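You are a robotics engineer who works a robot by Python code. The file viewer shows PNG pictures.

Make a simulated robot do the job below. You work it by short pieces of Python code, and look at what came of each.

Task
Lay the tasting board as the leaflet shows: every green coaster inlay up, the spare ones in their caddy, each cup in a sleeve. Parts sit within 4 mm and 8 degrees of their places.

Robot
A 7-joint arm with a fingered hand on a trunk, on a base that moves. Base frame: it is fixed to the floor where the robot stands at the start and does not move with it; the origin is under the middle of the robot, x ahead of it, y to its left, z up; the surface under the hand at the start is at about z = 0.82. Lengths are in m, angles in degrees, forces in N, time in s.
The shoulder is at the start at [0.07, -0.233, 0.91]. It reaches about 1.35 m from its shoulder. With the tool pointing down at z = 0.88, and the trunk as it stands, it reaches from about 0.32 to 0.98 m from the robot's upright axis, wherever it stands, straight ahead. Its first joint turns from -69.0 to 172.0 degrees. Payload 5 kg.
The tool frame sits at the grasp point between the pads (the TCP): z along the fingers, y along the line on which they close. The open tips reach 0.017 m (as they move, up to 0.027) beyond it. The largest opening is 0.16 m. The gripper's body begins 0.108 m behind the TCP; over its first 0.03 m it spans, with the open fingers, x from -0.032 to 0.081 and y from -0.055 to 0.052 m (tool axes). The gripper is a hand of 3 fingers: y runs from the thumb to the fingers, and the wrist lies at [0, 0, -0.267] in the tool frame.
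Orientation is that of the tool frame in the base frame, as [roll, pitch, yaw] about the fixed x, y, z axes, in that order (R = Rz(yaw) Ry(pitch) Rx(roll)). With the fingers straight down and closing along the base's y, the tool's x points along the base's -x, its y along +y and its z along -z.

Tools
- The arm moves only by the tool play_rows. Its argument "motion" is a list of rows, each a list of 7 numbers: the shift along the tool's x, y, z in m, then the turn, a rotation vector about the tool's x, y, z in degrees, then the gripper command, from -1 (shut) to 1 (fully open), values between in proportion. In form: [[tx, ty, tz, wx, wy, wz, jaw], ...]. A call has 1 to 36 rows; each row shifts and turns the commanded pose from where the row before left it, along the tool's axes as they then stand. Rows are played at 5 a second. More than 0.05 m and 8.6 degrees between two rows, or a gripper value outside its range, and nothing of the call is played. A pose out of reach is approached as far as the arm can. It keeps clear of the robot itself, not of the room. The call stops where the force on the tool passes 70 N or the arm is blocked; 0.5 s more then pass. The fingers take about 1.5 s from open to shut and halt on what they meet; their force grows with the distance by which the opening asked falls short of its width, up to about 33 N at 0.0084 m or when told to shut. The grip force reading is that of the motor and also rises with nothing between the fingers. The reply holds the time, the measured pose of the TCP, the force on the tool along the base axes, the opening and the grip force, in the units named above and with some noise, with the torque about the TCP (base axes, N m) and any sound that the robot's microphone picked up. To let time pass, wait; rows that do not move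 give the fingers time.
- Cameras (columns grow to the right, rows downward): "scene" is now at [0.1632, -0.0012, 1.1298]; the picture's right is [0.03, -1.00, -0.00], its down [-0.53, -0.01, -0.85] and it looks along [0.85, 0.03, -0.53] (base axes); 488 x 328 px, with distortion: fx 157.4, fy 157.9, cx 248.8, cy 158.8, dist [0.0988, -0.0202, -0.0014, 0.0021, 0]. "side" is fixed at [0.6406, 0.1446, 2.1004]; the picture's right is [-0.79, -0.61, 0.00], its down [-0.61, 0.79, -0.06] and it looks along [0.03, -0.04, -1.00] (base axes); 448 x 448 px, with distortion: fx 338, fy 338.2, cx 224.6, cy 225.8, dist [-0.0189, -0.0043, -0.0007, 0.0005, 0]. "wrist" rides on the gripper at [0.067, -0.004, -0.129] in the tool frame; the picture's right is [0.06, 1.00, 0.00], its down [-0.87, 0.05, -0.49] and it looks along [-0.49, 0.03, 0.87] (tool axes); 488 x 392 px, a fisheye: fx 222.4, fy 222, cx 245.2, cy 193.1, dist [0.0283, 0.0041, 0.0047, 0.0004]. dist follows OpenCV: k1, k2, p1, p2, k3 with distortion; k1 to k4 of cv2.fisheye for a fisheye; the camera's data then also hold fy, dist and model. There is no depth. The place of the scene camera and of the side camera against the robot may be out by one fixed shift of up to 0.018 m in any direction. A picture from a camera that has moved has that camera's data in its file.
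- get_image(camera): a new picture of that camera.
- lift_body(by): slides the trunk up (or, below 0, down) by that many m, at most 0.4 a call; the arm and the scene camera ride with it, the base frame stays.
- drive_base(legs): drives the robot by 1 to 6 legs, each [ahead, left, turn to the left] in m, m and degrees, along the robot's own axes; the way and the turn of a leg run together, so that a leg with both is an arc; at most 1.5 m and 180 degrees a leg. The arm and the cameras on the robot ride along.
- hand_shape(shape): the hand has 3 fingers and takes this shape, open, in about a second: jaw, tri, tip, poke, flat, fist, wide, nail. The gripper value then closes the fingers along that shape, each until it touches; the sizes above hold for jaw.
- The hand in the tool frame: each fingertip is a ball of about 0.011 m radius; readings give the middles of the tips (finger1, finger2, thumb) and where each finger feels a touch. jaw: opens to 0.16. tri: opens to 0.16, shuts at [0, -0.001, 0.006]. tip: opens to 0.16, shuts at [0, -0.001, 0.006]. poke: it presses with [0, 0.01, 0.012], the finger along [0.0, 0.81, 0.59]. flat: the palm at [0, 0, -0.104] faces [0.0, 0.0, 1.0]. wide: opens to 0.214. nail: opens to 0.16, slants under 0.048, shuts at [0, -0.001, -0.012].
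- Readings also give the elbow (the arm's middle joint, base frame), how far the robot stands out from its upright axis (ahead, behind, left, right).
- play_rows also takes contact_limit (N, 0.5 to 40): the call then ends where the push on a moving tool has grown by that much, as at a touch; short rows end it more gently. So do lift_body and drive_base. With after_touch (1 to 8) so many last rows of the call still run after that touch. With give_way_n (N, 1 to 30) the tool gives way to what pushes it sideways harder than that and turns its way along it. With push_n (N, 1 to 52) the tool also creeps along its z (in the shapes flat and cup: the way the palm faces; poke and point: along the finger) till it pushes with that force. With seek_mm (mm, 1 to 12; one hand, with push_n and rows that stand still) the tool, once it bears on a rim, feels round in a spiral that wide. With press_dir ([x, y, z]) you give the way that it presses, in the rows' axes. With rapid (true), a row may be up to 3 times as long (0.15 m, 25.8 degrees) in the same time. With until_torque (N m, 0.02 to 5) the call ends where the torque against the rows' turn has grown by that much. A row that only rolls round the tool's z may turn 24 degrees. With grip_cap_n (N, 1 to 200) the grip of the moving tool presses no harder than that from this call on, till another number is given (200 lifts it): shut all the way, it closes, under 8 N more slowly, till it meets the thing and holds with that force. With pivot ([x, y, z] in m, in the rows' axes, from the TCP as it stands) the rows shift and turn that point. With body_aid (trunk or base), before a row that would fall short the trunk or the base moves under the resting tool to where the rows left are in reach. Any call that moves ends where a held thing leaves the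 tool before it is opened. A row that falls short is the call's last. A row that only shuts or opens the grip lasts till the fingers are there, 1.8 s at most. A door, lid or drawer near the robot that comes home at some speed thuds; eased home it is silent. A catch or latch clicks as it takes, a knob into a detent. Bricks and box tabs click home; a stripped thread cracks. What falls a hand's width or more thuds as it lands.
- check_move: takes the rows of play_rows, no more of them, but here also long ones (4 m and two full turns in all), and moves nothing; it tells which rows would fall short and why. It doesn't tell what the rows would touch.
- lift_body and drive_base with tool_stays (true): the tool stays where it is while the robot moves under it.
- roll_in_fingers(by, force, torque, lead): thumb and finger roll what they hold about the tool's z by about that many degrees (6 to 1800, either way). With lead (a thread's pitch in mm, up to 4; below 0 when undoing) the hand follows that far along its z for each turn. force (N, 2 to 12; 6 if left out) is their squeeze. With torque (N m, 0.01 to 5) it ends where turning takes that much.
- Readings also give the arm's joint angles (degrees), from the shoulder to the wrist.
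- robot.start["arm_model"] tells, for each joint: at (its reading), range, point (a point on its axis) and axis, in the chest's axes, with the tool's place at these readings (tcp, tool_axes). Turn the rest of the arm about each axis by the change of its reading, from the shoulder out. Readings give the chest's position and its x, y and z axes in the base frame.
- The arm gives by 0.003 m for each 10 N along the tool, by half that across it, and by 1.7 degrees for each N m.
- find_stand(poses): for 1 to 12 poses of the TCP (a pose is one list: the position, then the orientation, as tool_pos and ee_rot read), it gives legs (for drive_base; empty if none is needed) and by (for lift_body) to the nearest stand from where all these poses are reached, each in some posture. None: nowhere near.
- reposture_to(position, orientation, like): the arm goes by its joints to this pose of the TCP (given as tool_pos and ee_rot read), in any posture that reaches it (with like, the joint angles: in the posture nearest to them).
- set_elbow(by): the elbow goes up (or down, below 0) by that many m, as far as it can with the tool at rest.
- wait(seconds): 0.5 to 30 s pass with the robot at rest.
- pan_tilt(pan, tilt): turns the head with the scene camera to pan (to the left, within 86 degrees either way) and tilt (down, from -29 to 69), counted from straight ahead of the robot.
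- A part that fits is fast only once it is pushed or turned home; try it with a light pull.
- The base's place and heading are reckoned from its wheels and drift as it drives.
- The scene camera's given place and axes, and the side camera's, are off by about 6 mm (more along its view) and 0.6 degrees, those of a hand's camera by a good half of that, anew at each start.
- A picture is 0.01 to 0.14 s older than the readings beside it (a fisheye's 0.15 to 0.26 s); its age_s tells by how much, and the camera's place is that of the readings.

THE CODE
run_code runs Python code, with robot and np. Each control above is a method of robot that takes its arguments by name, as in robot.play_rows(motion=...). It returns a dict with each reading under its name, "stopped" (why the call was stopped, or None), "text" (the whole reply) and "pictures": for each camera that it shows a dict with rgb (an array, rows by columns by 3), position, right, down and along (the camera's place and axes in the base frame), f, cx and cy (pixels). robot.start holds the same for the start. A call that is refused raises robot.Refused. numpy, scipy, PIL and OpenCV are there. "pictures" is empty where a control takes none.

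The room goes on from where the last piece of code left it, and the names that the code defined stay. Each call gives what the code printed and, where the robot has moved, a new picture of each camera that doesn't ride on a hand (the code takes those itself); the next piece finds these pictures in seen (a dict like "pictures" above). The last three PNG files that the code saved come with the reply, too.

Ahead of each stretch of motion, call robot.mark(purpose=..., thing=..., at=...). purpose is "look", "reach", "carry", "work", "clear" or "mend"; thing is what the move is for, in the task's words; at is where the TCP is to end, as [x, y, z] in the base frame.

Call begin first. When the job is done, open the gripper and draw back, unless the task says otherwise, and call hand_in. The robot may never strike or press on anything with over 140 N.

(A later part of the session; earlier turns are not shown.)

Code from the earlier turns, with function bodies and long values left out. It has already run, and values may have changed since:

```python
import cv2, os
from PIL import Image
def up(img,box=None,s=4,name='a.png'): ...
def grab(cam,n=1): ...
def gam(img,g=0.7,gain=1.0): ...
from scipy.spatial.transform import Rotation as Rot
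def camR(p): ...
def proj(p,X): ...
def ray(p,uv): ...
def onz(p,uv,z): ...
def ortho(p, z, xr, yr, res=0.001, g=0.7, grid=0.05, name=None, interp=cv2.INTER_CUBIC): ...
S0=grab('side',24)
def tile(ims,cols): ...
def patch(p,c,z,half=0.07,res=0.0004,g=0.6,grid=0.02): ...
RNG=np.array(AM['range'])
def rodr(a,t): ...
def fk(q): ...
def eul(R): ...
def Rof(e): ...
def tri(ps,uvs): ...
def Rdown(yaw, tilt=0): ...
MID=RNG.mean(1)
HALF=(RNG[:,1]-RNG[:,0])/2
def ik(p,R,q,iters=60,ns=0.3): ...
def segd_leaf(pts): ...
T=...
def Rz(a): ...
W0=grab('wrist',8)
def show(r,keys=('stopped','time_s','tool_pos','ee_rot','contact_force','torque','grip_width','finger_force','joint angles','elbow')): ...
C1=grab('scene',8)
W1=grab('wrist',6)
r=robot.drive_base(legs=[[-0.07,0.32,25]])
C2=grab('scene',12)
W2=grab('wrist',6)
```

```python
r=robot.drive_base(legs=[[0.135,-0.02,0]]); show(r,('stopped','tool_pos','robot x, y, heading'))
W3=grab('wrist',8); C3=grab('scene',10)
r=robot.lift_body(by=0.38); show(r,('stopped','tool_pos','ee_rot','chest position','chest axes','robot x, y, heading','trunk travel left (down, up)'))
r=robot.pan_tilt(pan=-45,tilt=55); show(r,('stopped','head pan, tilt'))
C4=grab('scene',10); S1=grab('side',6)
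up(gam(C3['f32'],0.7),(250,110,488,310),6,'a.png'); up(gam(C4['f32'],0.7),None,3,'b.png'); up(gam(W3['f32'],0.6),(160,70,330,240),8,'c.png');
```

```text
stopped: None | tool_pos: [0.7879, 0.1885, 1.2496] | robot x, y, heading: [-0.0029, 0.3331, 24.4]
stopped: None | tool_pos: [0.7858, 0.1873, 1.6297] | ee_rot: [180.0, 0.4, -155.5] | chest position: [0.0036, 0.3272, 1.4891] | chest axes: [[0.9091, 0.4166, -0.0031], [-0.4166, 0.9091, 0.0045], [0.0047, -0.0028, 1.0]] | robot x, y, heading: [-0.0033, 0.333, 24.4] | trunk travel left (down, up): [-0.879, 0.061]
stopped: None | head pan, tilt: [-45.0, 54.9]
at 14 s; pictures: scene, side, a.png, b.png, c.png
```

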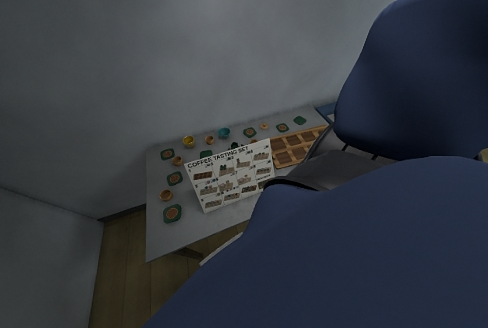

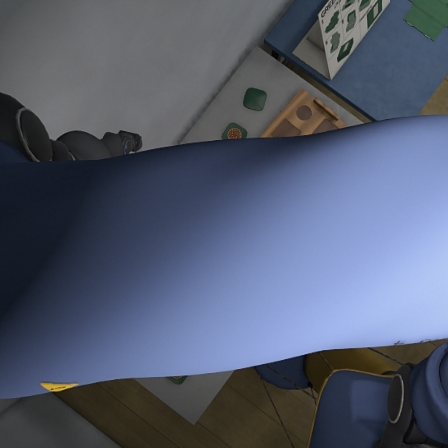

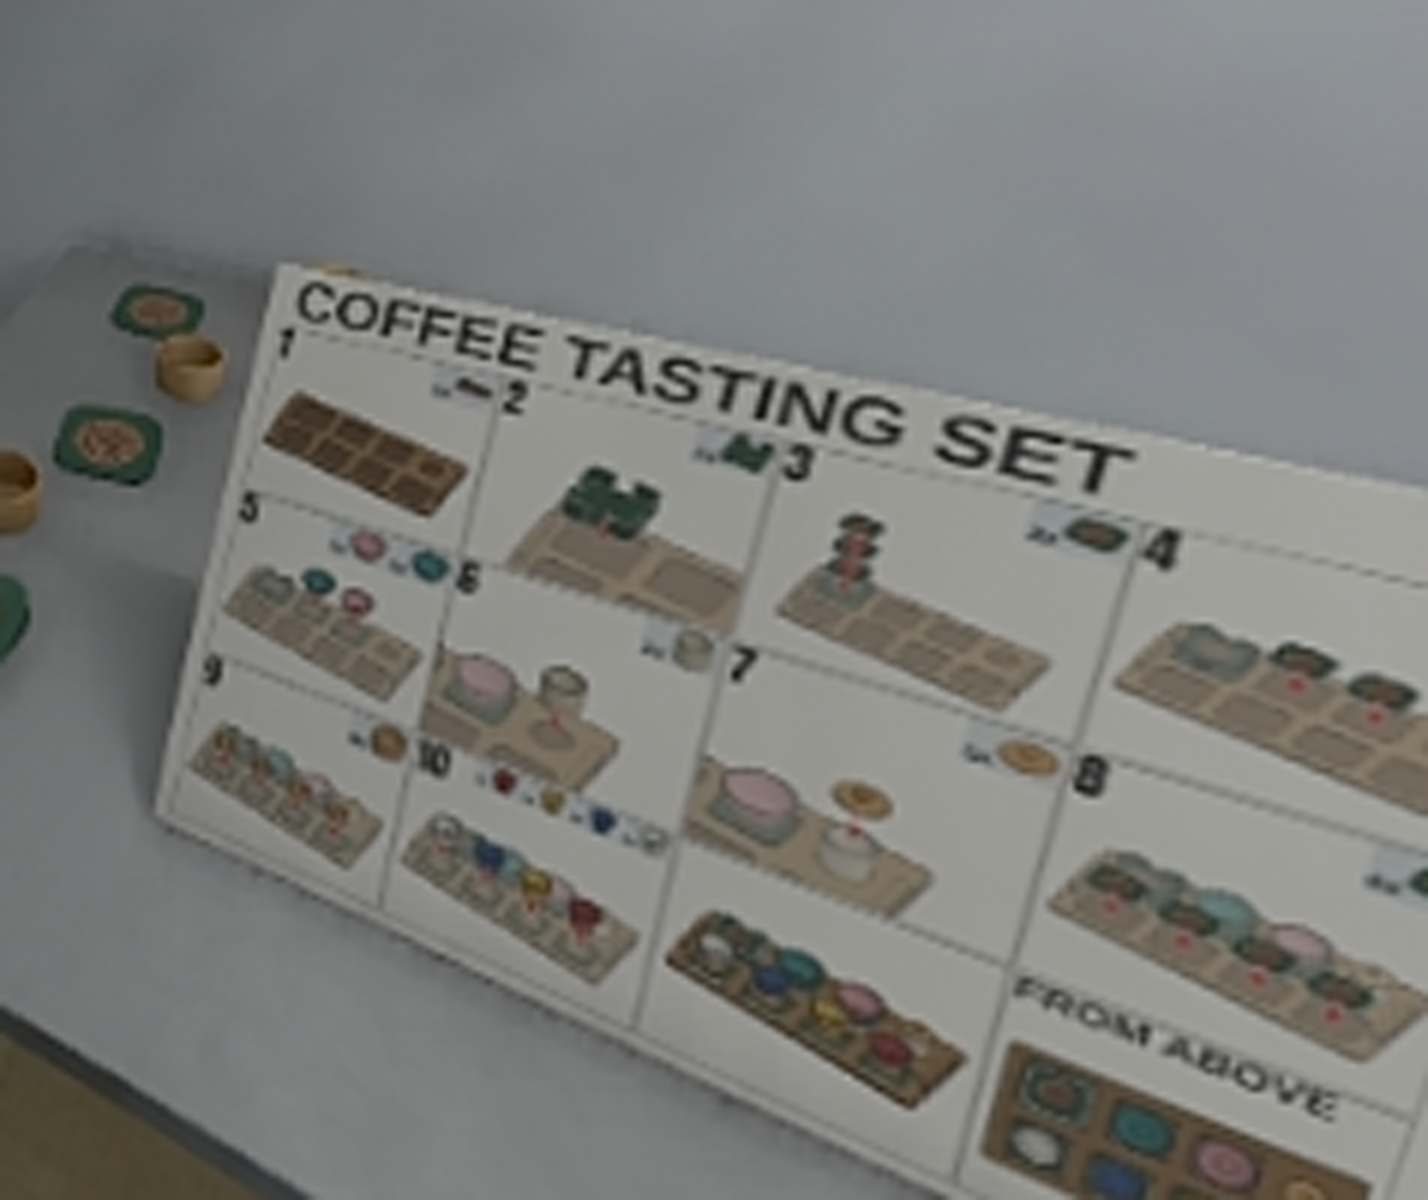

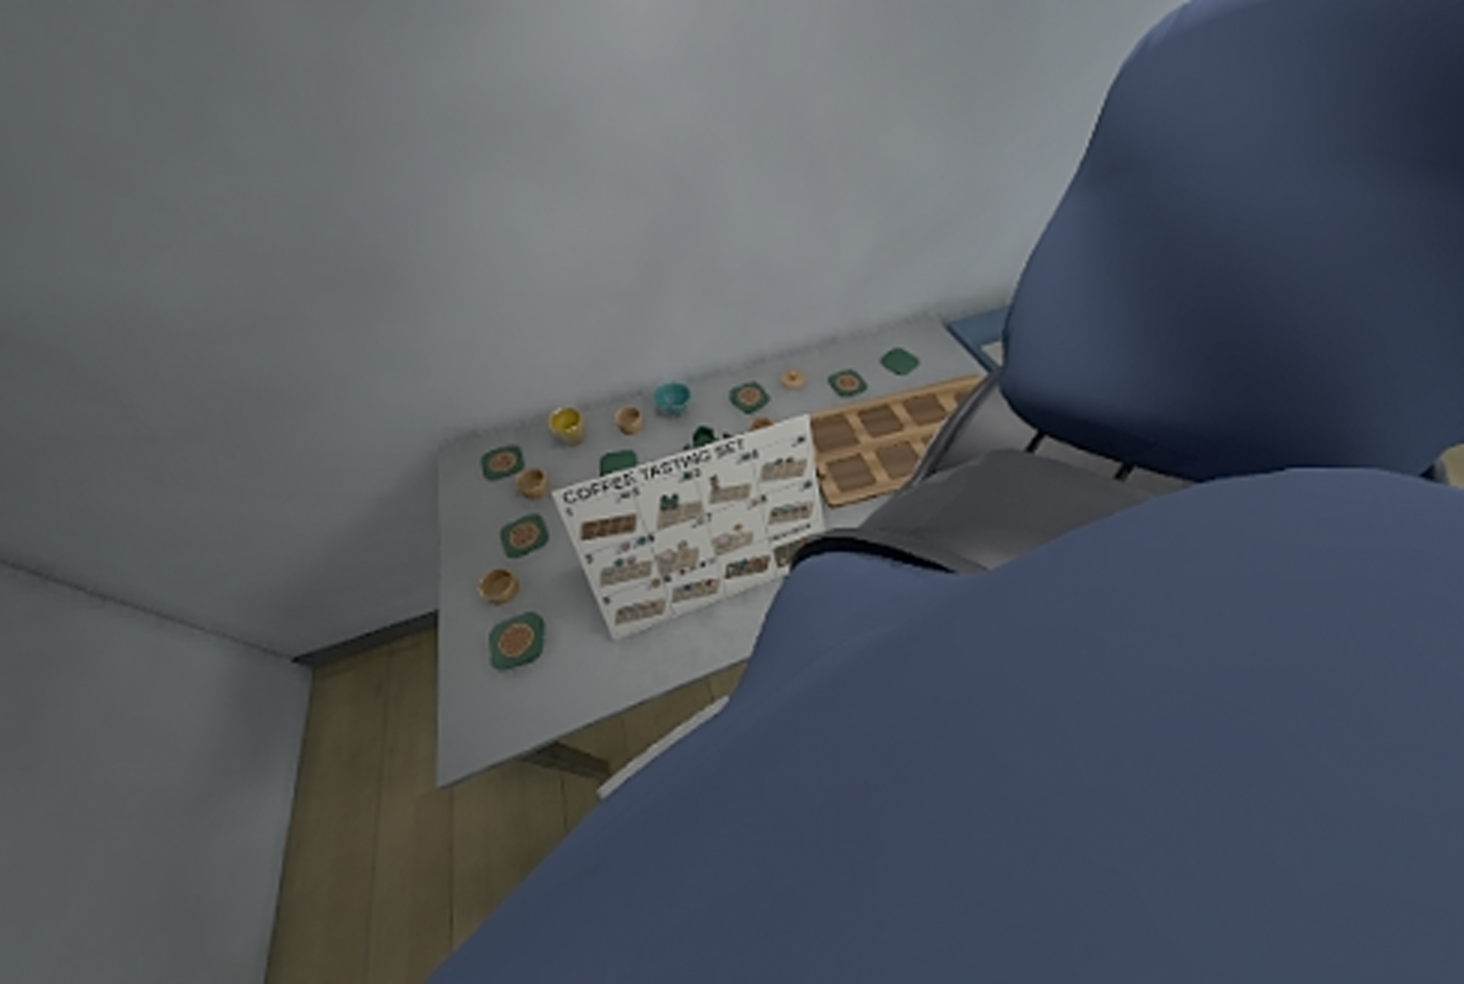

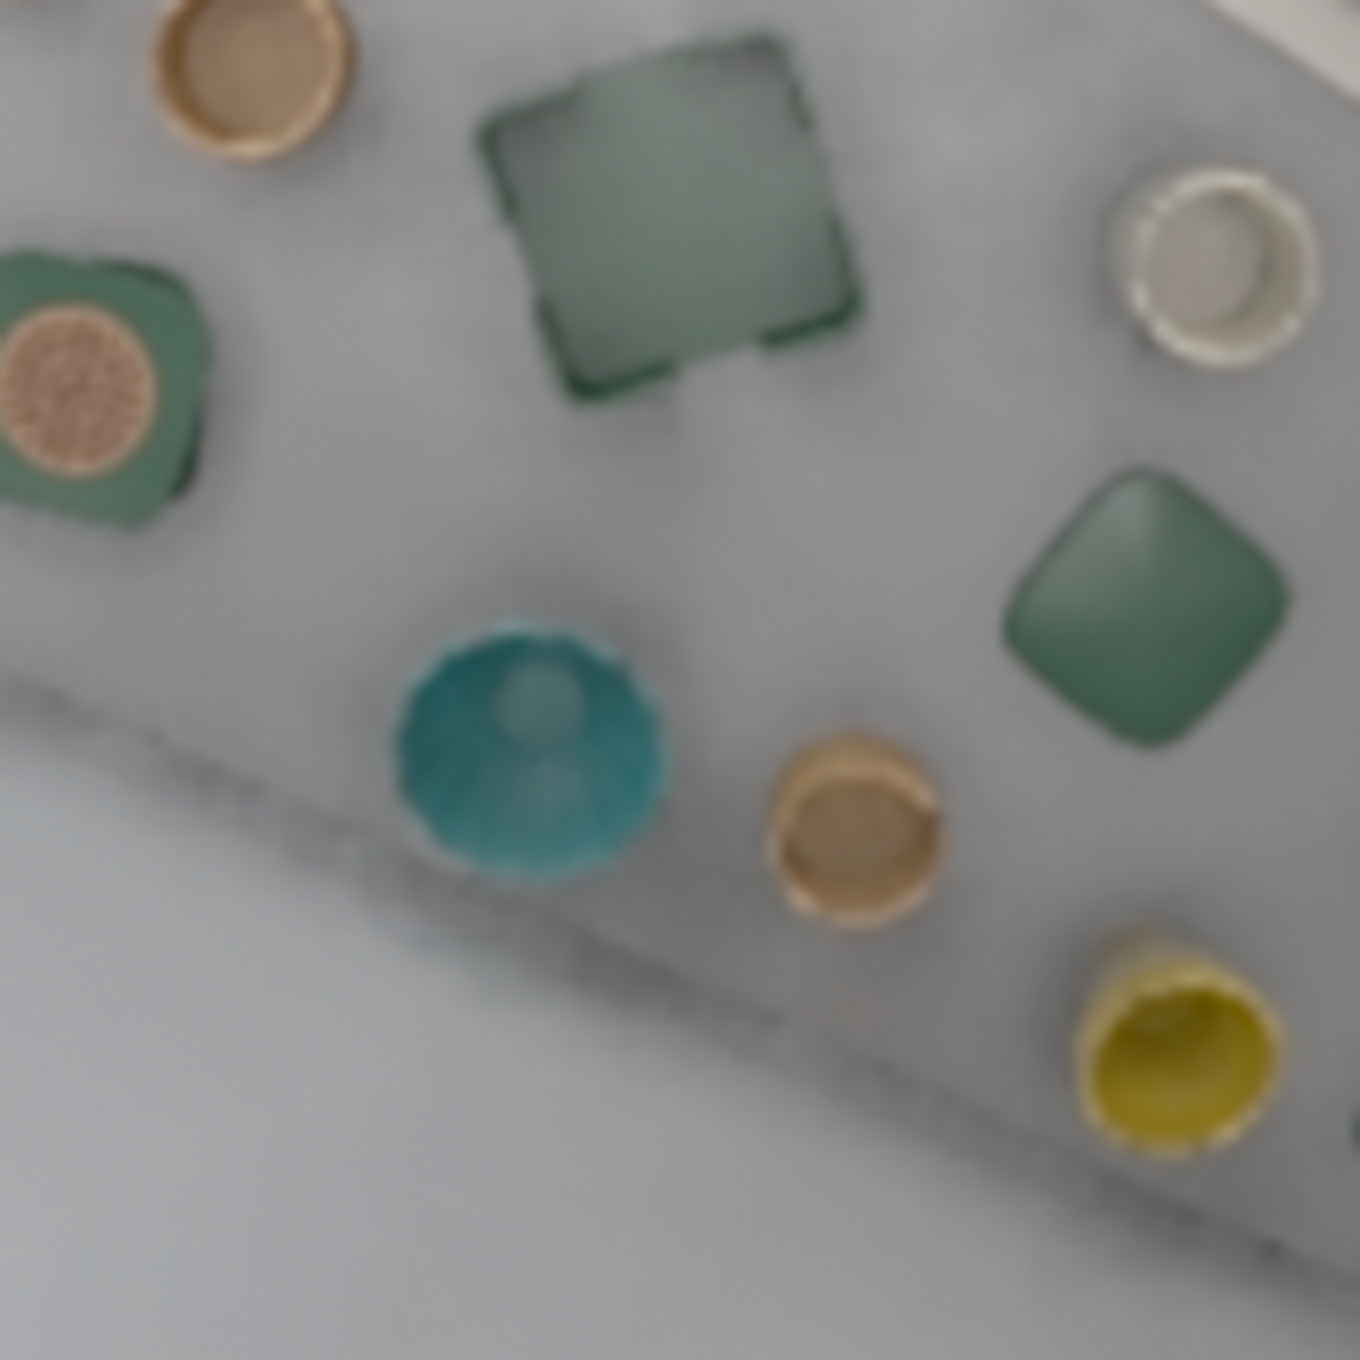

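```python
LAST=r
def grab(cam,n=1):
    ps=[];rs=[]
    for i in range(n):
        r=robot.get_image(camera=cam); ps.append(r['pictures'][cam]); rs.append(r)
    p=dict(ps[-1]); p['f32']=np.mean([q['rgb'].astype(np.float32) for q in ps],0); p['rgb']=p['f32'].astype(np.uint8)
    for k in('position','right','down','along'): p[k]=np.mean([q[k] for q in ps],0)
    p['sd']=np.std([q['position'] for q in ps],0)
    return p
w=grab('wrist',6); print(w['position'],w['sd'], robot.get_image(camera='wrist').keys())
# wall: baseboard foot line in the side picture
for uv in [(41.5,384),(60,357),(73,337)]: print('wall foot',onz(S0,np.array(uv,float),0.0))
print('corner',onz(C2,np.array([202,193.]),0.0),onz(C4,np.array([104,222.]),0.0))
CH=np.array([0.0,0.331,1.489]); RB=Rz(24.5)
def ikw(p,R,q): 
    q,err,pts=ik(RB.T@(np.array(p)-CH),RB.T@R,q); return q,err,pts@RB.T+CH
def fkw(q):
    p,R,pts,axs=fk(q); return RB@p+CH,RB@R,pts@RB.T+CH
qa=np.array([-13.3,146.8,23.7,94.1,-84.0,54.1,26.9]); print(fkw(qa)[0])
for z in(1.0,1.15):
    qb,err,_=ikw([0.775,0.183,z],Rdown(0),[70,60,-98,105,-70,-8,66]); print(qb,err)
    for s in np.linspace(0,1,9):
        p,R,pts=fkw(qa+(qb-qa)*s); print(p,R[:,2],pts[3])
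```

```text
[0.7253 0.1559 1.7574] [0. 0. 0.] dict_keys(['stopped', 'text', 'taken', 'pictures'])
wall foot [1.0075 1.5078 0.    ]
wall foot [1.0196 1.3086 0.    ]
wall foot [1.0321 1.1638 0.    ]
corner [0.9909 1.4642 0.    ] [1.0112 1.4783 0.    ]
[0.779  0.1886 1.6367]
[  90.1233   65.0979 -107.3212  109.4436  -73.649    -5.3022   68.0283] 8.632833812881935e-16
[0.779  0.1886 1.6367] [ 0.0118 -0.0005 -0.9999] [ 0.4072 -0.0572  1.9499]
[ 0.7857 -0.0018  1.6051] [ 0.0811  0.0476 -0.9956] [ 0.3495 -0.18    1.9035]
[ 0.7687 -0.1364  1.5097] [ 0.0903  0.1093 -0.9899] [ 0.3119 -0.278   1.8211]
[ 0.7514 -0.1928  1.375 ] [ 0.0562  0.1806 -0.982 ] [ 0.304  -0.3431  1.7177]
[ 0.7444 -0.1713  1.2359] [-0.0038  0.2401 -0.9708] [ 0.329  -0.3714  1.6123]
[ 0.7465 -0.0923  1.1212] [-0.0689  0.2612 -0.9628] [ 0.3833 -0.3637  1.5237]
[0.7519 0.0128 1.0448] [-0.1105  0.226  -0.9678] [ 0.457  -0.3249  1.4675]
[0.7593 0.1123 1.0063] [-0.0959  0.1336 -0.9864] [ 0.5364 -0.2632  1.4532]
[0.775 0.183 1.   ] [ 0.  0. -1.] [ 0.6063 -0.1878  1.4829]
[ 112.543    65.2241 -117.3636  114.069   -80.0407    6.0156   71.615 ] 7.729127991467549e-16
[0.779  0.1886 1.6367] [ 0.0118 -0.0005 -0.9999] [ 0.4072 -0.0572  1.9499]
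[ 0.7695 -0.0088  1.6182] [ 0.0835  0.0701 -0.994 ] [ 0.3315 -0.1888  1.9044]
[ 0.7408 -0.1392  1.5272] [ 0.0916  0.1663 -0.9818] [ 0.2832 -0.292   1.8149]
[ 0.7218 -0.18    1.3975] [ 0.0525  0.2729 -0.9606] [ 0.275  -0.3573  1.7031]
[ 0.7211 -0.1383  1.2727] [-0.0185  0.3545 -0.9349] [ 0.309  -0.3812  1.5956]
[ 0.7309 -0.0444  1.1833] [-0.0975  0.3755 -0.9217] [ 0.3764 -0.367   1.5174]
[0.7419 0.0614 1.1375] [-0.1457  0.3169 -0.9372] [ 0.4602 -0.3235  1.486 ]
[0.7537 0.1444 1.1285] [-0.1208  0.184  -0.9755] [ 0.5387 -0.2624  1.5082]
[0.775 0.183 1.15 ] [ 0.  0. -1.] [ 0.591  -0.1961  1.5794]
at 14 s; pictures: none, as the robot has not moved
```

```python
def dev(qa,qb):
    P=np.array([fkw(qa+(qb-qa)*s)[0] for s in np.linspace(0,1,21)]); d=P[-1]-P[0]; d/=np.linalg.norm(d)
    e=(P-P[0])-np.outer((P-P[0])@d,d); return np.linalg.norm(e,axis=1).max(),P[:,0].min(),P[:,0].max(),P[:,2].min()
for tgt in([0.76,-0.05,1.1],[0.74,-0.08,1.06],[0.74,-0.12,1.06],[0.74,-0.05,1.02]):
  for seed in([70,80,-90,105,-75,-8,50],[45,88,-65,105,-70,-8,50]):
    q,err,pts=ik(RB.T@(np.array(tgt)-CH),RB.T@Rdown(0),seed,ns=0.0); print(tgt,np.round(q),round(err,4),np.round(dev(qa,q),3))
```

```text
[0.76, -0.05, 1.1] [ 83.  88. -87. 110. -84.  -1.  47.] 0.0288 [0.308 0.718 0.783 1.101]
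[0.76, -0.05, 1.1] [ 62.  87. -65. 110. -84.  -2.  46.] 0.0435 [0.273 0.747 0.786 1.102]
[0.74, -0.08, 1.06] [ 76.  91. -85. 110. -81.  -3.  44.] 0.0 [0.295 0.712 0.784 1.06 ]
[0.74, -0.08, 1.06] [ 50.  91. -60. 110. -81.  -3.  44.] 0.0 [0.248 0.738 0.79  1.06 ]
[0.74, -0.12, 1.06] [ 75.  93. -86. 108. -80.  -2.  39.] 0.0 [0.289 0.712 0.786 1.06 ]
[0.74, -0.12, 1.06] [ 49.  94. -61. 108. -78.  -1.  40.] 0.0 [0.239 0.739 0.793 1.06 ]
[0.74, -0.05, 1.02] [ 73.  88. -87. 110. -77.  -5.  46.] 0.0 [0.306 0.721 0.787 1.02 ]
[0.74, -0.05, 1.02] [ 49.  88. -62. 110. -78.  -6.  46.] 0.0 [0.263 0.74  0.794 1.02 ]
at 14 s; pictures: none, as the robot has not moved
```

```python
from scipy.spatial.transform import Slerp
def rows_from(p0,R0_,poses,jaws):
    rows=[]; p=np.array(p0,float); R=R0_
    for (pn,Rn),j in zip(poses,jaws):
        t=R.T@(np.array(pn)-p); w=np.degrees(Rot.from_matrix(R.T@Rn).as_rotvec())
        rows.append([*map(float,t),*map(float,w),float(j)]); p=np.array(pn,float); R=Rn
    return rows
p0=np.array([0.7858,0.1873,1.6297]); Rc=Rof([180.0,0.4,-155.5])
for path in ([[0.775,0.183,1.0],[0.775,0.183,0.84],[0.85,0.5,0.95],[0.912,0.62,0.84]],[[0.74,-0.15,1.1],[0.775,0.183,0.95],[0.775,0.183,0.84],[0.85,0.5,0.95],[0.912,0.62,0.84]]):
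    print(robot.check_move(motion=rows_from(p0,Rc,[(p,Rdown(0)) for p in path],[1]*len(path)))['text'])
```

```text
would fall short: row 2, 3, 4 (row 2: joint 1, 2 at its end (1 is at the shoulder); short by 0.04 m and 0.0 degrees; another posture of the arm reaches the last pose; with body_aid the robot looks for a place from which the rows are in reach)
fingertips at the last pose, as now bent (base frame): [[0.895, 0.71, 0.835], [0.925, 0.71, 0.835], [0.91, 0.528, 0.836]]
every row is in reach
fingertips at the last pose, as now bent (base frame): [[0.895, 0.71, 0.835], [0.925, 0.71, 0.835], [0.91, 0.528, 0.836]]
at 14 s; pictures: scene, side
```

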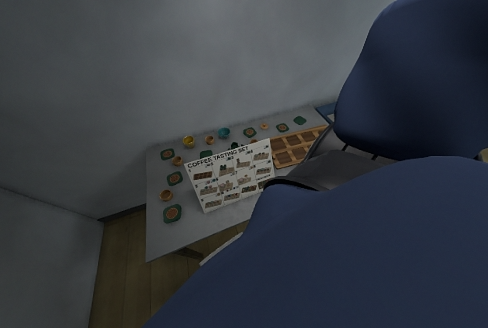

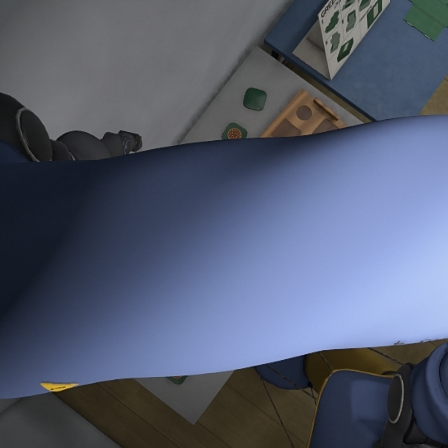

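```python
ST={'p':p0.copy(),'R':Rc.copy(),'j':1.0}
def jw(width): return float(np.clip(width/0.08-1,-1,1))
def path(wps,v=0.042,w=7.0,blend=0.06,ease=True,start=None,nmin=1):
    """wps: list of (pos,R or None,jaw or None). returns poses,jaws of a smooth path"""
    s0=start or ST
    P=[np.array(s0['p'],float)]; Rs=[s0['R']]; J=[s0['j']]
    for wp in wps:
        P.append(np.array(wp[0],float)); Rs.append(Rs[-1] if len(wp)<2 or wp[1] is None else wp[1]); J.append(J[-1] if len(wp)<3 or wp[2] is None else wp[2])
    n=len(P)-1; N=60; u=np.linspace(0,n,n*N+1)
    pos=np.array([np.interp(u,range(n+1),np.array(P)[:,k]) for k in range(3)]).T
    for i in range(1,n):   # round corners
        la=np.linalg.norm(P[i]-P[i-1]); lb=np.linalg.norm(P[i+1]-P[i])
        if min(la,lb)<1e-6: continue
        fa=min(0.5,blend/la); fb=min(0.5,blend/lb); A=P[i]+(P[i-1]-P[i])*fa; B=P[i]+(P[i+1]-P[i])*fb
        m=(u>=i-fa)&(u<=i+fb); t=np.where(u[m]<i,0.5*(u[m]-(i-fa))/fa,0.5+0.5*(u[m]-i)/fb)[:,None]
        pos[m]=(1-t)**2*A+2*t*(1-t)*P[i]+t*t*B
    rot=Slerp(range(n+1),Rot.from_matrix(np.array(Rs)))(u); jj=np.interp(u,range(n+1),J)
    dl=np.linalg.norm(np.diff(pos,axis=0),axis=1)/v; da=np.degrees((rot[:-1].inv()*rot[1:]).magnitude())/w
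    c=np.r_[0,np.cumsum(np.maximum(np.maximum(dl,da),np.abs(np.diff(jj))/0.27)+1e-9)]; L=c[-1]
    K=max(nmin,int(np.ceil(L+(2.0 if ease and L>1.5 else 0.0))))
    if ease and K>=3:
        k=np.arange(K)+0.5; sp=np.minimum(1,np.minimum(k,K-k)/2.0); s=np.cumsum(sp)/sp.sum()*L
    else: s=np.arange(1,K+1)/K*L
    uu=np.clip(np.interp(s,c,u),0,n); uu[-1]=n
    pp=np.array([np.interp(uu,u,pos[:,k]) for k in range(3)]).T; RR=Slerp(range(n+1),Rot.from_matrix(np.array(Rs)))(uu).as_matrix()
    return list(zip(pp,RR)),list(np.interp(uu,range(n+1),J))
def meas(r): return np.array(r['tool_pos']),Rof(r['ee_rot'])
LOG=[]
def play(poses,jaws,check=True,quiet=False,**kw):
    global LAST
    rows=rows_from(ST['p'],ST['R'],poses,jaws)
    if check:
        for i in range(0,min(len(rows),36),36):
            c=robot.check_move(motion=rows[:36])
            if 'every row is in reach' not in c['text']: print('CHECK:',c['text']); raise RuntimeError('not in reach')
    for i in range(0,len(rows),36):
        r=robot.play_rows(motion=rows[i:i+36],**kw); LAST=r; LOG.append({k:v for k,v in r.items() if k!='pictures'})
        k=min(len(rows),i+36)-1; ST['p'],ST['R'],ST['j']=np.array(poses[k][0],float),poses[k][1],jaws[k]
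        pm,Rm=meas(r)
        if not quiet: print('t%.1f'%r['time_s'],'stop:',r['stopped'],'pos',pm,'dp(mm)',np.round((pm-ST['p'])*1e3,1),'dR',np.round(np.degrees(Rot.from_matrix(Rm@ST['R'].T).as_rotvec()),1),'F',r['contact_force'],'w',r['grip_width'],'gf',r['finger_force'],'q',np.round(r['joint angles']).astype(int))
        if r['stopped'] or 'push_n' in kw:
            ST['p'],ST['R']=pm,Rm
            if r['stopped']: break
    return r
def go(wps,v=0.042,w=7.0,blend=0.06,ease=True,nmin=1,**kw):
    return play(*path(wps,v,w,blend,ease,nmin=nmin),**kw)
robot.mark(purpose='reach',thing='caddy',at=[0.775,0.183,0.84])
r=go([([0.745,-0.16,1.22],Rdown(8)),([0.72,-0.14,1.02],Rdown(0),jw(0.155))],blend=0.15)
print(r['text'])
WB1=grab('wrist',6); up(gam(WB1['f32'],0.7),None,3,'a.png');
```

```text
t18.9 stop: None pos [ 0.7184 -0.1401  1.0212] dp(mm) [-1.6 -0.1  1.2] dR [0.2 0.2 0.3] F [0.2, -0.3, 0.5] w 0.1552 gf 0.1 q [  2 104 -31 112 -58   3  43]
time_s: 18.9
tool_pos: [0.7184, -0.1401, 1.0212]
ee_rot: [179.8, -0.2, -179.7]
contact_force: [0.2, -0.3, 0.5]
torque: [0.01, 0.01, -0.03]
grip_width: 0.1552
finger_force: 0.1
shape: jaw
fingertips: [[0.0146, 0.0878, 0.0058], [-0.0145, 0.0878, 0.0056], [-0.0002, -0.0898, 0.0046]]
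joint angles: [2.3, 104.2, -31.0, 111.7, -58.5, 3.1, 42.8]
elbow: [0.4117, -0.3374, 1.6079]
joints allow a turn about the tool's z of: [130.0, -230.0]
trunk travel left (down, up): [-0.879, 0.061]
robot x, y, heading: [-0.0033, 0.333, 24.4]
stands out: [0.526, 0.28, 0.28, 0.876]
chest position: [0.0039, 0.3244, 1.4895]
chest axes: [[0.9091, 0.4166, -0.0019], [-0.4166, 0.9091, 0.0065], [0.0044, -0.0051, 1.0]]
head pan, tilt: [-45.0, 55.0]
at 19 s; pictures: scene, side, a.png
```

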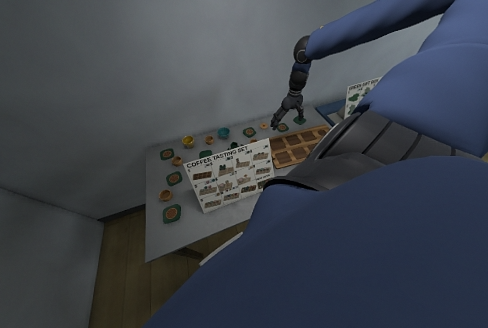

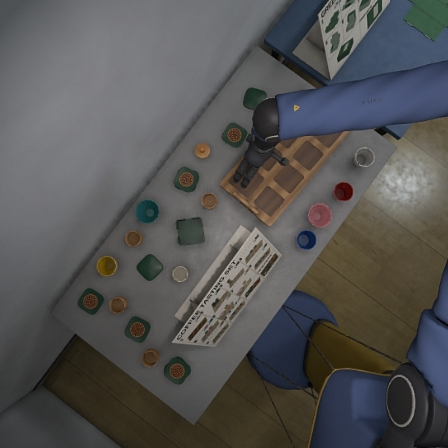

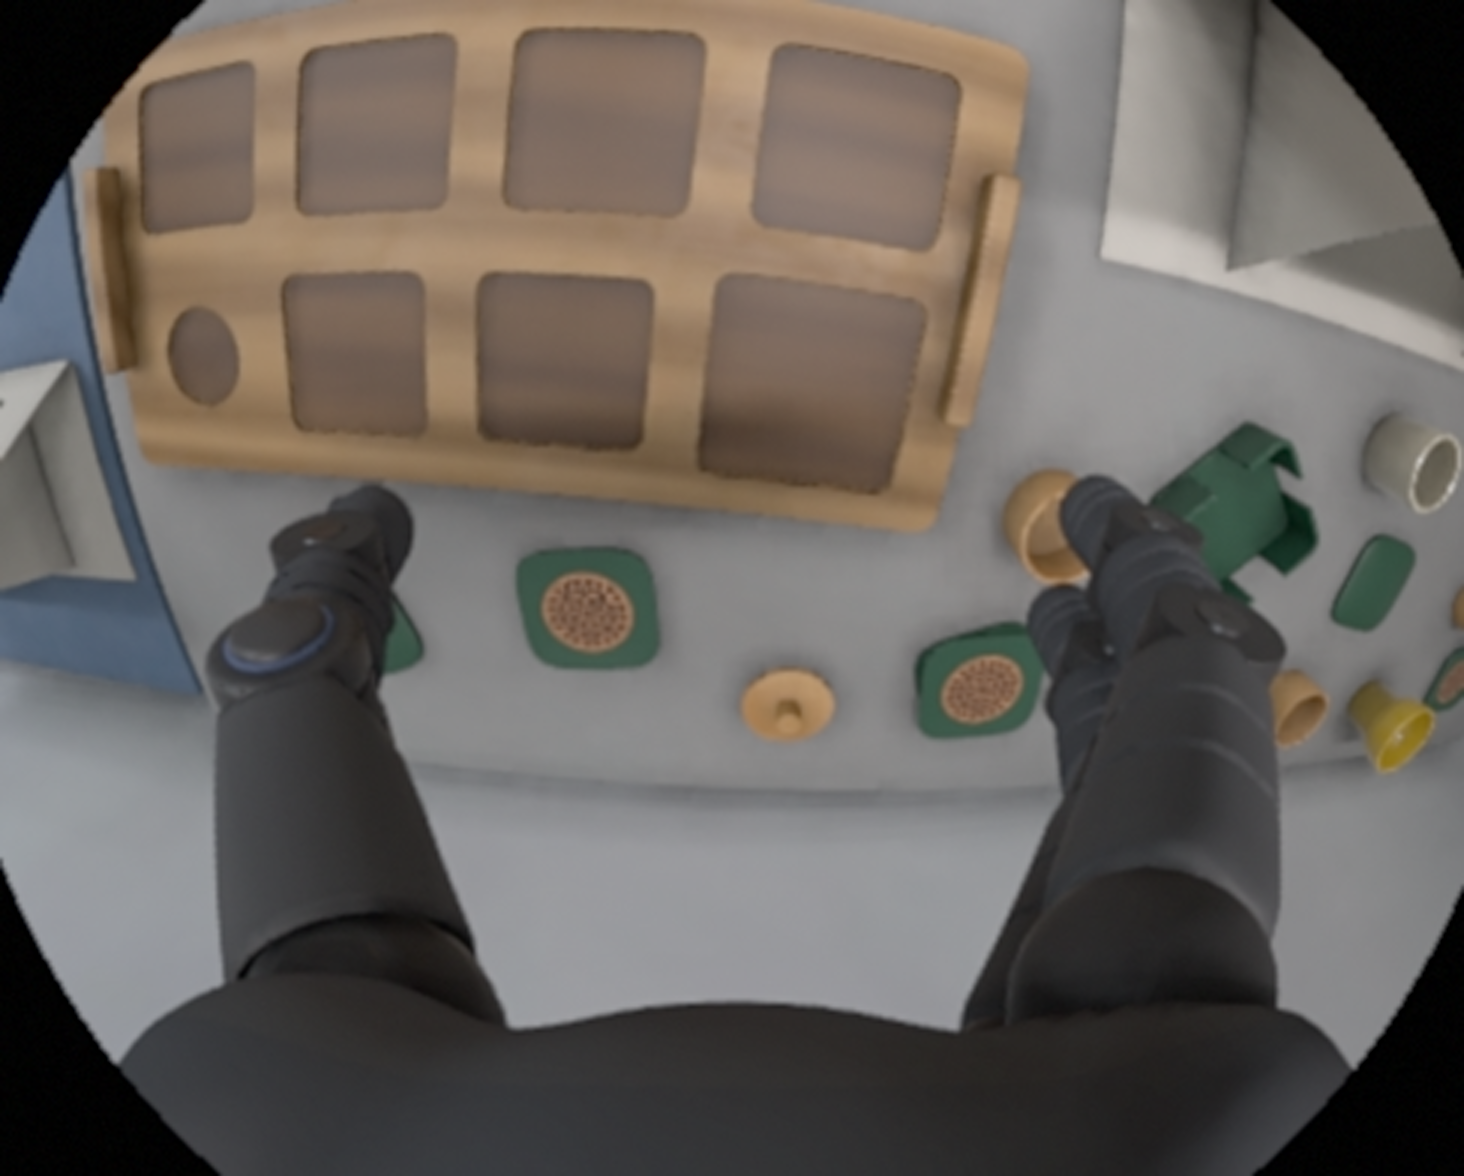

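```python
def chk(wps):
    ps=[];R=ST['R']
    for wp in wps:
        R=R if len(wp)<2 or wp[1] is None else wp[1]; ps.append((np.array(wp[0],float),R))
    t=robot.check_move(motion=rows_from(ST['p'],ST['R'],ps,[ST['j']]*len(ps)))['text'].split('\n')[0]; print(t); return t
chk([([0.765,0.0,0.97],),([0.775,0.183,0.93],),([0.775,0.183,0.84],),([0.85,0.5,0.95],),([0.912,0.62,0.84],)])
chk([([0.765,0.0,0.95],),([0.775,0.183,0.93],),([0.775,0.183,0.84],),([0.775,0.183,0.92],),([0.73,-0.1,0.92],Rdown(-45)),([0.73,-0.1,0.85],),([0.73,-0.1,0.95],),([0.85,0.5,0.95],Rdown(0)),([0.912,0.62,0.84],)])
```

```text
every row is in reach
every row is in reach
at 19 s; pictures: scene, side
```

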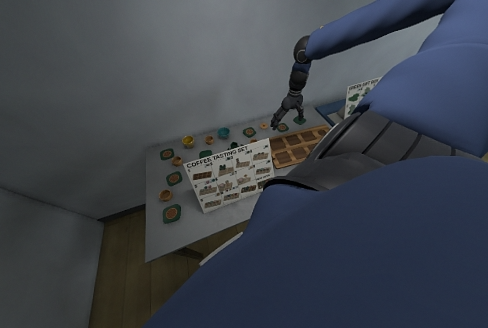

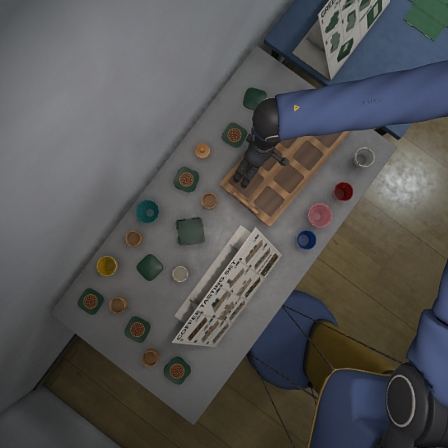

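```python
r=go([([0.765,0.0,0.96],),([0.775,0.183,0.925],)],blend=0.15)
WC=grab('wrist',6); up(gam(WC['f32'],0.6),None,3,'a.png');
Image.fromarray(tile([patch(WC,(0.775,0.183),z,0.085,0.00025) for z in(0.82,0.855)],2)).save('b.png')
```

```text
t22.5 stop: None pos [0.7751 0.1834 0.927 ] dp(mm) [0.1 0.4 2. ] dR [0.1 0.2 0.3] F [0.9, -0.5, 0.3] w 0.1552 gf 0.0 q [ 62  64 -77 106 -81 -15  64]
at 22 s; pictures: scene, side, a.png, b.png
```

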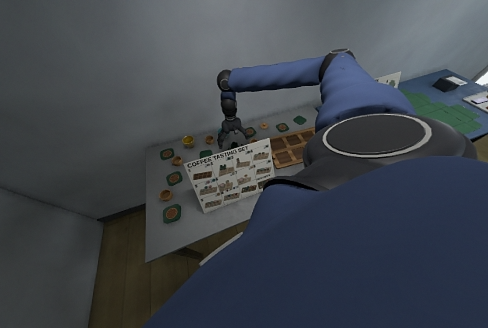

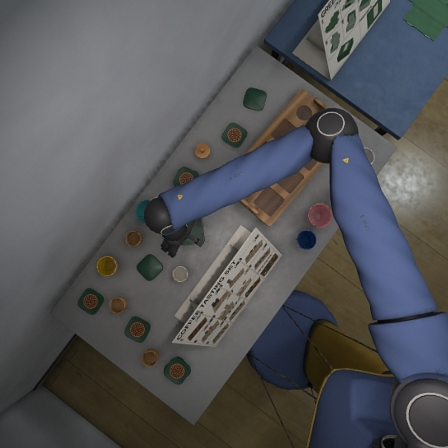

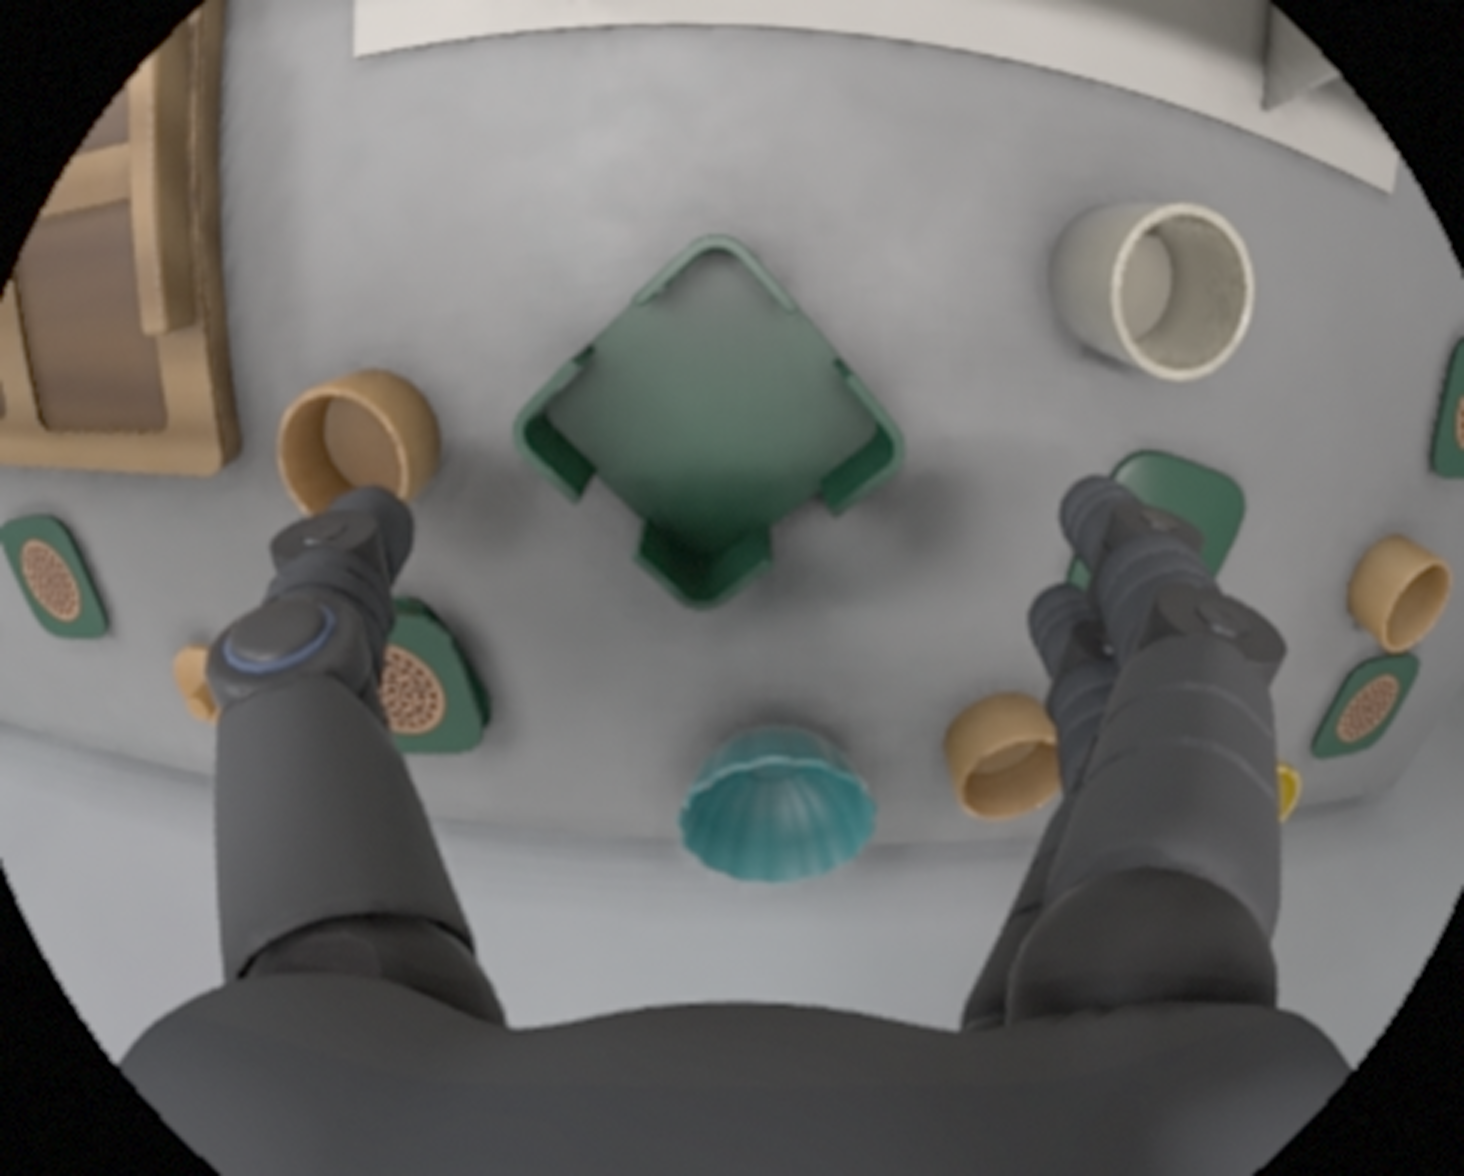

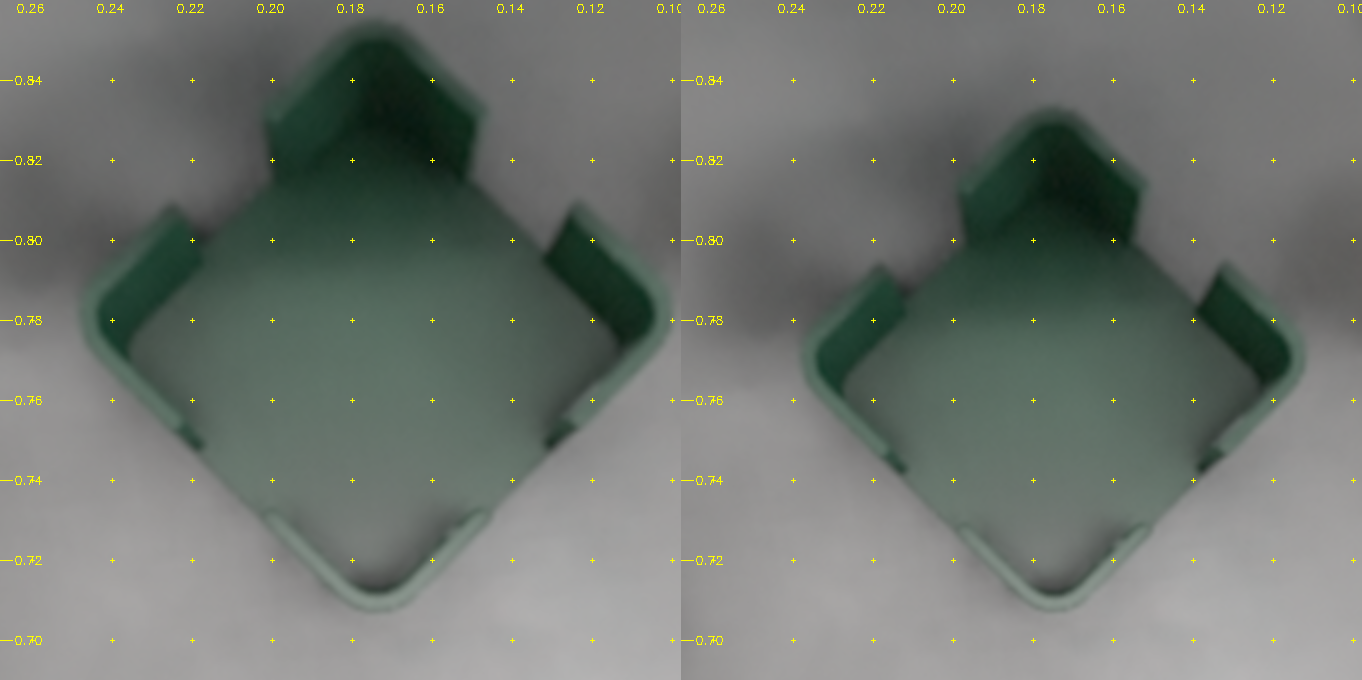

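```python
def sphere_outline(p,c,r,n=60):
    d=c-p['position']; D=np.linalg.norm(d); d/=D; a=np.cross(d,[0.3,0.5,0.8]); a/=np.linalg.norm(a); b=np.cross(d,a)
    t=np.linspace(0,2*np.pi,n); rr=r*np.sqrt(1-(r/D)**2); cc=c-d*r*r/D
    return cc+rr*(np.outer(np.cos(t),a)+np.outer(np.sin(t),b))
def overlay(p,curves,box=None,s=3,g=0.6,name=None,col=(255,0,0),dots=False):
    img=p['f32']; x0,y0=0,0
    if box is not None:
        x0,y0,x1,y1=[int(v) for v in box]; x0=max(x0,0); y0=max(y0,0); img=img[y0:y1,x0:x1]
    o=np.ascontiguousarray(gam(np.clip(cv2.resize(img,None,fx=s,fy=s,interpolation=cv2.INTER_CUBIC),0,255),g))
    for c in curves:
        uv=(proj(p,c)-[x0,y0]+0.5)*s-0.5
        if dots:
            for a in uv: cv2.circle(o,(int(round(a[0])),int(round(a[1]))),1,col,-1)
        else: cv2.polylines(o,[np.round(uv*16).astype(np.int32)],False,col,1,cv2.LINE_AA,4)
    if name: Image.fromarray(o).save(name)
    return o
pm,Rm=meas(LAST); print(LAST['fingertips']); print('cam in tool',Rm.T@(WC['position']-pm),(camR(WC)@Rm))
cur=[sphere_outline(WC,pm+Rm@np.array(t),0.011) for t in LAST['fingertips']]
Image.fromarray(tile([overlay(WC,cur,(85,145,160,230),9,0.5),overlay(WC,cur,(330,145,405,230),9,0.5)],2)).save('a.png')
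```

```text
[[0.0146, 0.0878, 0.0058], [-0.0145, 0.0878, 0.0056], [-0.0002, -0.0898, 0.0046]]
cam in tool [ 0.0676 -0.0028 -0.1292] [[ 0.0599  0.9982  0.0016]
 [-0.8696  0.0529 -0.4909]
 [-0.4901  0.028   0.8712]]
at 22 s; pictures: a.png
```

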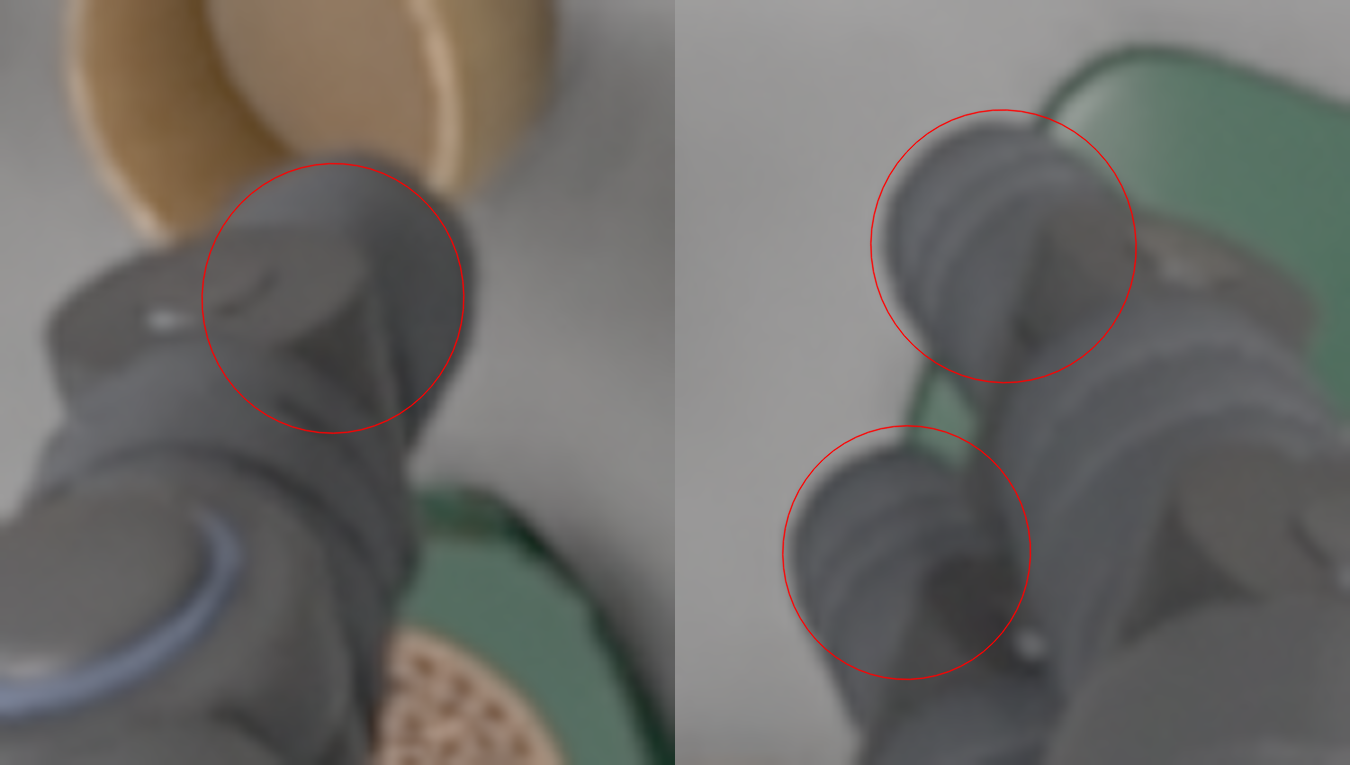

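```python
from scipy.ndimage import map_coordinates, gaussian_filter
def rsq(c,yaw,side,rad,z,n=10,corners=True):
    """rounded square points and outward normals"""
    h=side/2-rad; P=[];N=[]
    for k in range(4):
        a=np.radians(90*k); d=np.array([np.cos(a),np.sin(a)]); t=np.array([-d[1],d[0]])
        for s in np.linspace(-h,h,n): P.append(d*side/2+t*s); N.append(d)
        if corners:
            for b in np.radians([18,36,54,72]):
                m=d*np.cos(b)+t*np.sin(b); P.append(d*h+t*h+rad*m); N.append(m)
    A=Rz(yaw)[:2,:2]; P=np.array(P)@A.T+np.array(c)[:2]; N=np.array(N)@A.T
    return np.c_[P,np.full(len(P),z)],np.c_[N,np.zeros(len(N))]
def circ(c,r,z,n=48):
    t=np.linspace(0,2*np.pi,n,endpoint=False); N=np.c_[np.cos(t),np.sin(t),0*t]
    return np.array([c[0],c[1],z])+r*N,N
def closed(P): return np.vstack([P,P[:1]])
def imnorm(p,P,N):
    uv=proj(p,P); Tn=np.cross([0,0,1.],N); t=proj(p,P+1e-4*Tn)-uv; t/=np.linalg.norm(t,axis=1,keepdims=True)+1e-12
    n=np.c_[t[:,1],-t[:,0]]; o=proj(p,P+1e-4*N)-uv; n*=np.sign((n*o).sum(1))[:,None]; return uv,n
def edges(p,F,P,N,rng=4,sign=1,thr=2.0,mask=None):
    uv,n=imnorm(p,P,N); s=np.arange(-rng,rng+1e-6,0.25); t=np.c_[-n[:,1],n[:,0]]
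    pr=0
    for k in(-1,0,1):
        q=uv[:,None]+s[None,:,None]*n[:,None]+k*t[:,None]; pr=pr+map_coordinates(F,[q[...,1],q[...,0]],order=1,mode='nearest')/3
    g=np.gradient(gaussian_filter(pr,(0,1.5)),axis=1)*4; g=np.abs(g) if sign==0 else g*sign
    i=np.clip(g.argmax(1),1,len(s)-2); k=np.arange(len(P)); a,b,c=g[k,i-1],g[k,i],g[k,i+1]
    off=s[i]+0.25*np.clip(0.5*(a-c)/(a-2*b+c-1e-9),-1,1)
    H,W=F.shape; ok=(b>thr)&(np.abs(off)<rng-0.3)&(uv[:,0]>4)&(uv[:,0]<W-5)&(uv[:,1]>4)&(uv[:,1]<H-5)
    if p['model']=='fisheye': ok&=np.hypot(uv[:,0]-245,uv[:,1]-193)<245
    if mask is not None: ok&=mask[np.clip(uv[:,1].astype(int),0,H-1),np.clip(uv[:,0].astype(int),0,W-1)]
    return uv+off[:,None]*n,n,ok
def freemask(p,dil=4):
    f=p['f32']; mx=f.max(2); mn=f.min(2); m=((mx<62)&(mx-mn<14)&(f[...,1]<=f[...,2]+2)).astype(np.uint8)
    m=cv2.morphologyEx(m,cv2.MORPH_OPEN,np.ones((4,4),np.uint8)); m=cv2.morphologyEx(m,cv2.MORPH_CLOSE,np.ones((9,9),np.uint8))
    return cv2.dilate(m,np.ones((2*dil+1,2*dil+1),np.uint8))==0
def adj(p,dt=(0,0,0),dw=(0,0,0),odo=(0,0,0)):
    """camera corrected in its own axes (dt m, dw deg) and by a planar shift"""
    q=dict(p); R=camR(p); pos=p['position']+R.T@np.array(dt); R=Rot.from_rotvec(np.radians(dw)).as_matrix().T@R
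    A=Rz(odo[2]); c=np.array([0.7,-0.2,0]); q['position']=A@(pos-c)+c+[odo[0],odo[1],0]; R=R@A.T
    q['right'],q['down'],q['along']=R; return q
for nm,p in dict(W0=W0,W1=W1,W3=W3,WB1=WB1).items(): print(nm,p['position'])
ims=[ortho(p,0.836,(0.5,0.84),(-0.56,0.02),0.0008) for p in(W0,W1,W3,WB1)]
Image.fromarray(tile(ims,2)).save('a.png')
```

```text
W0 [ 0.5876 -0.4624  1.1783]
W1 [ 0.5893 -0.4646  1.3758]
W3 [0.7273 0.1562 1.3774]
WB1 [ 0.6525 -0.1442  1.1514]
at 22 s; pictures: a.png
```

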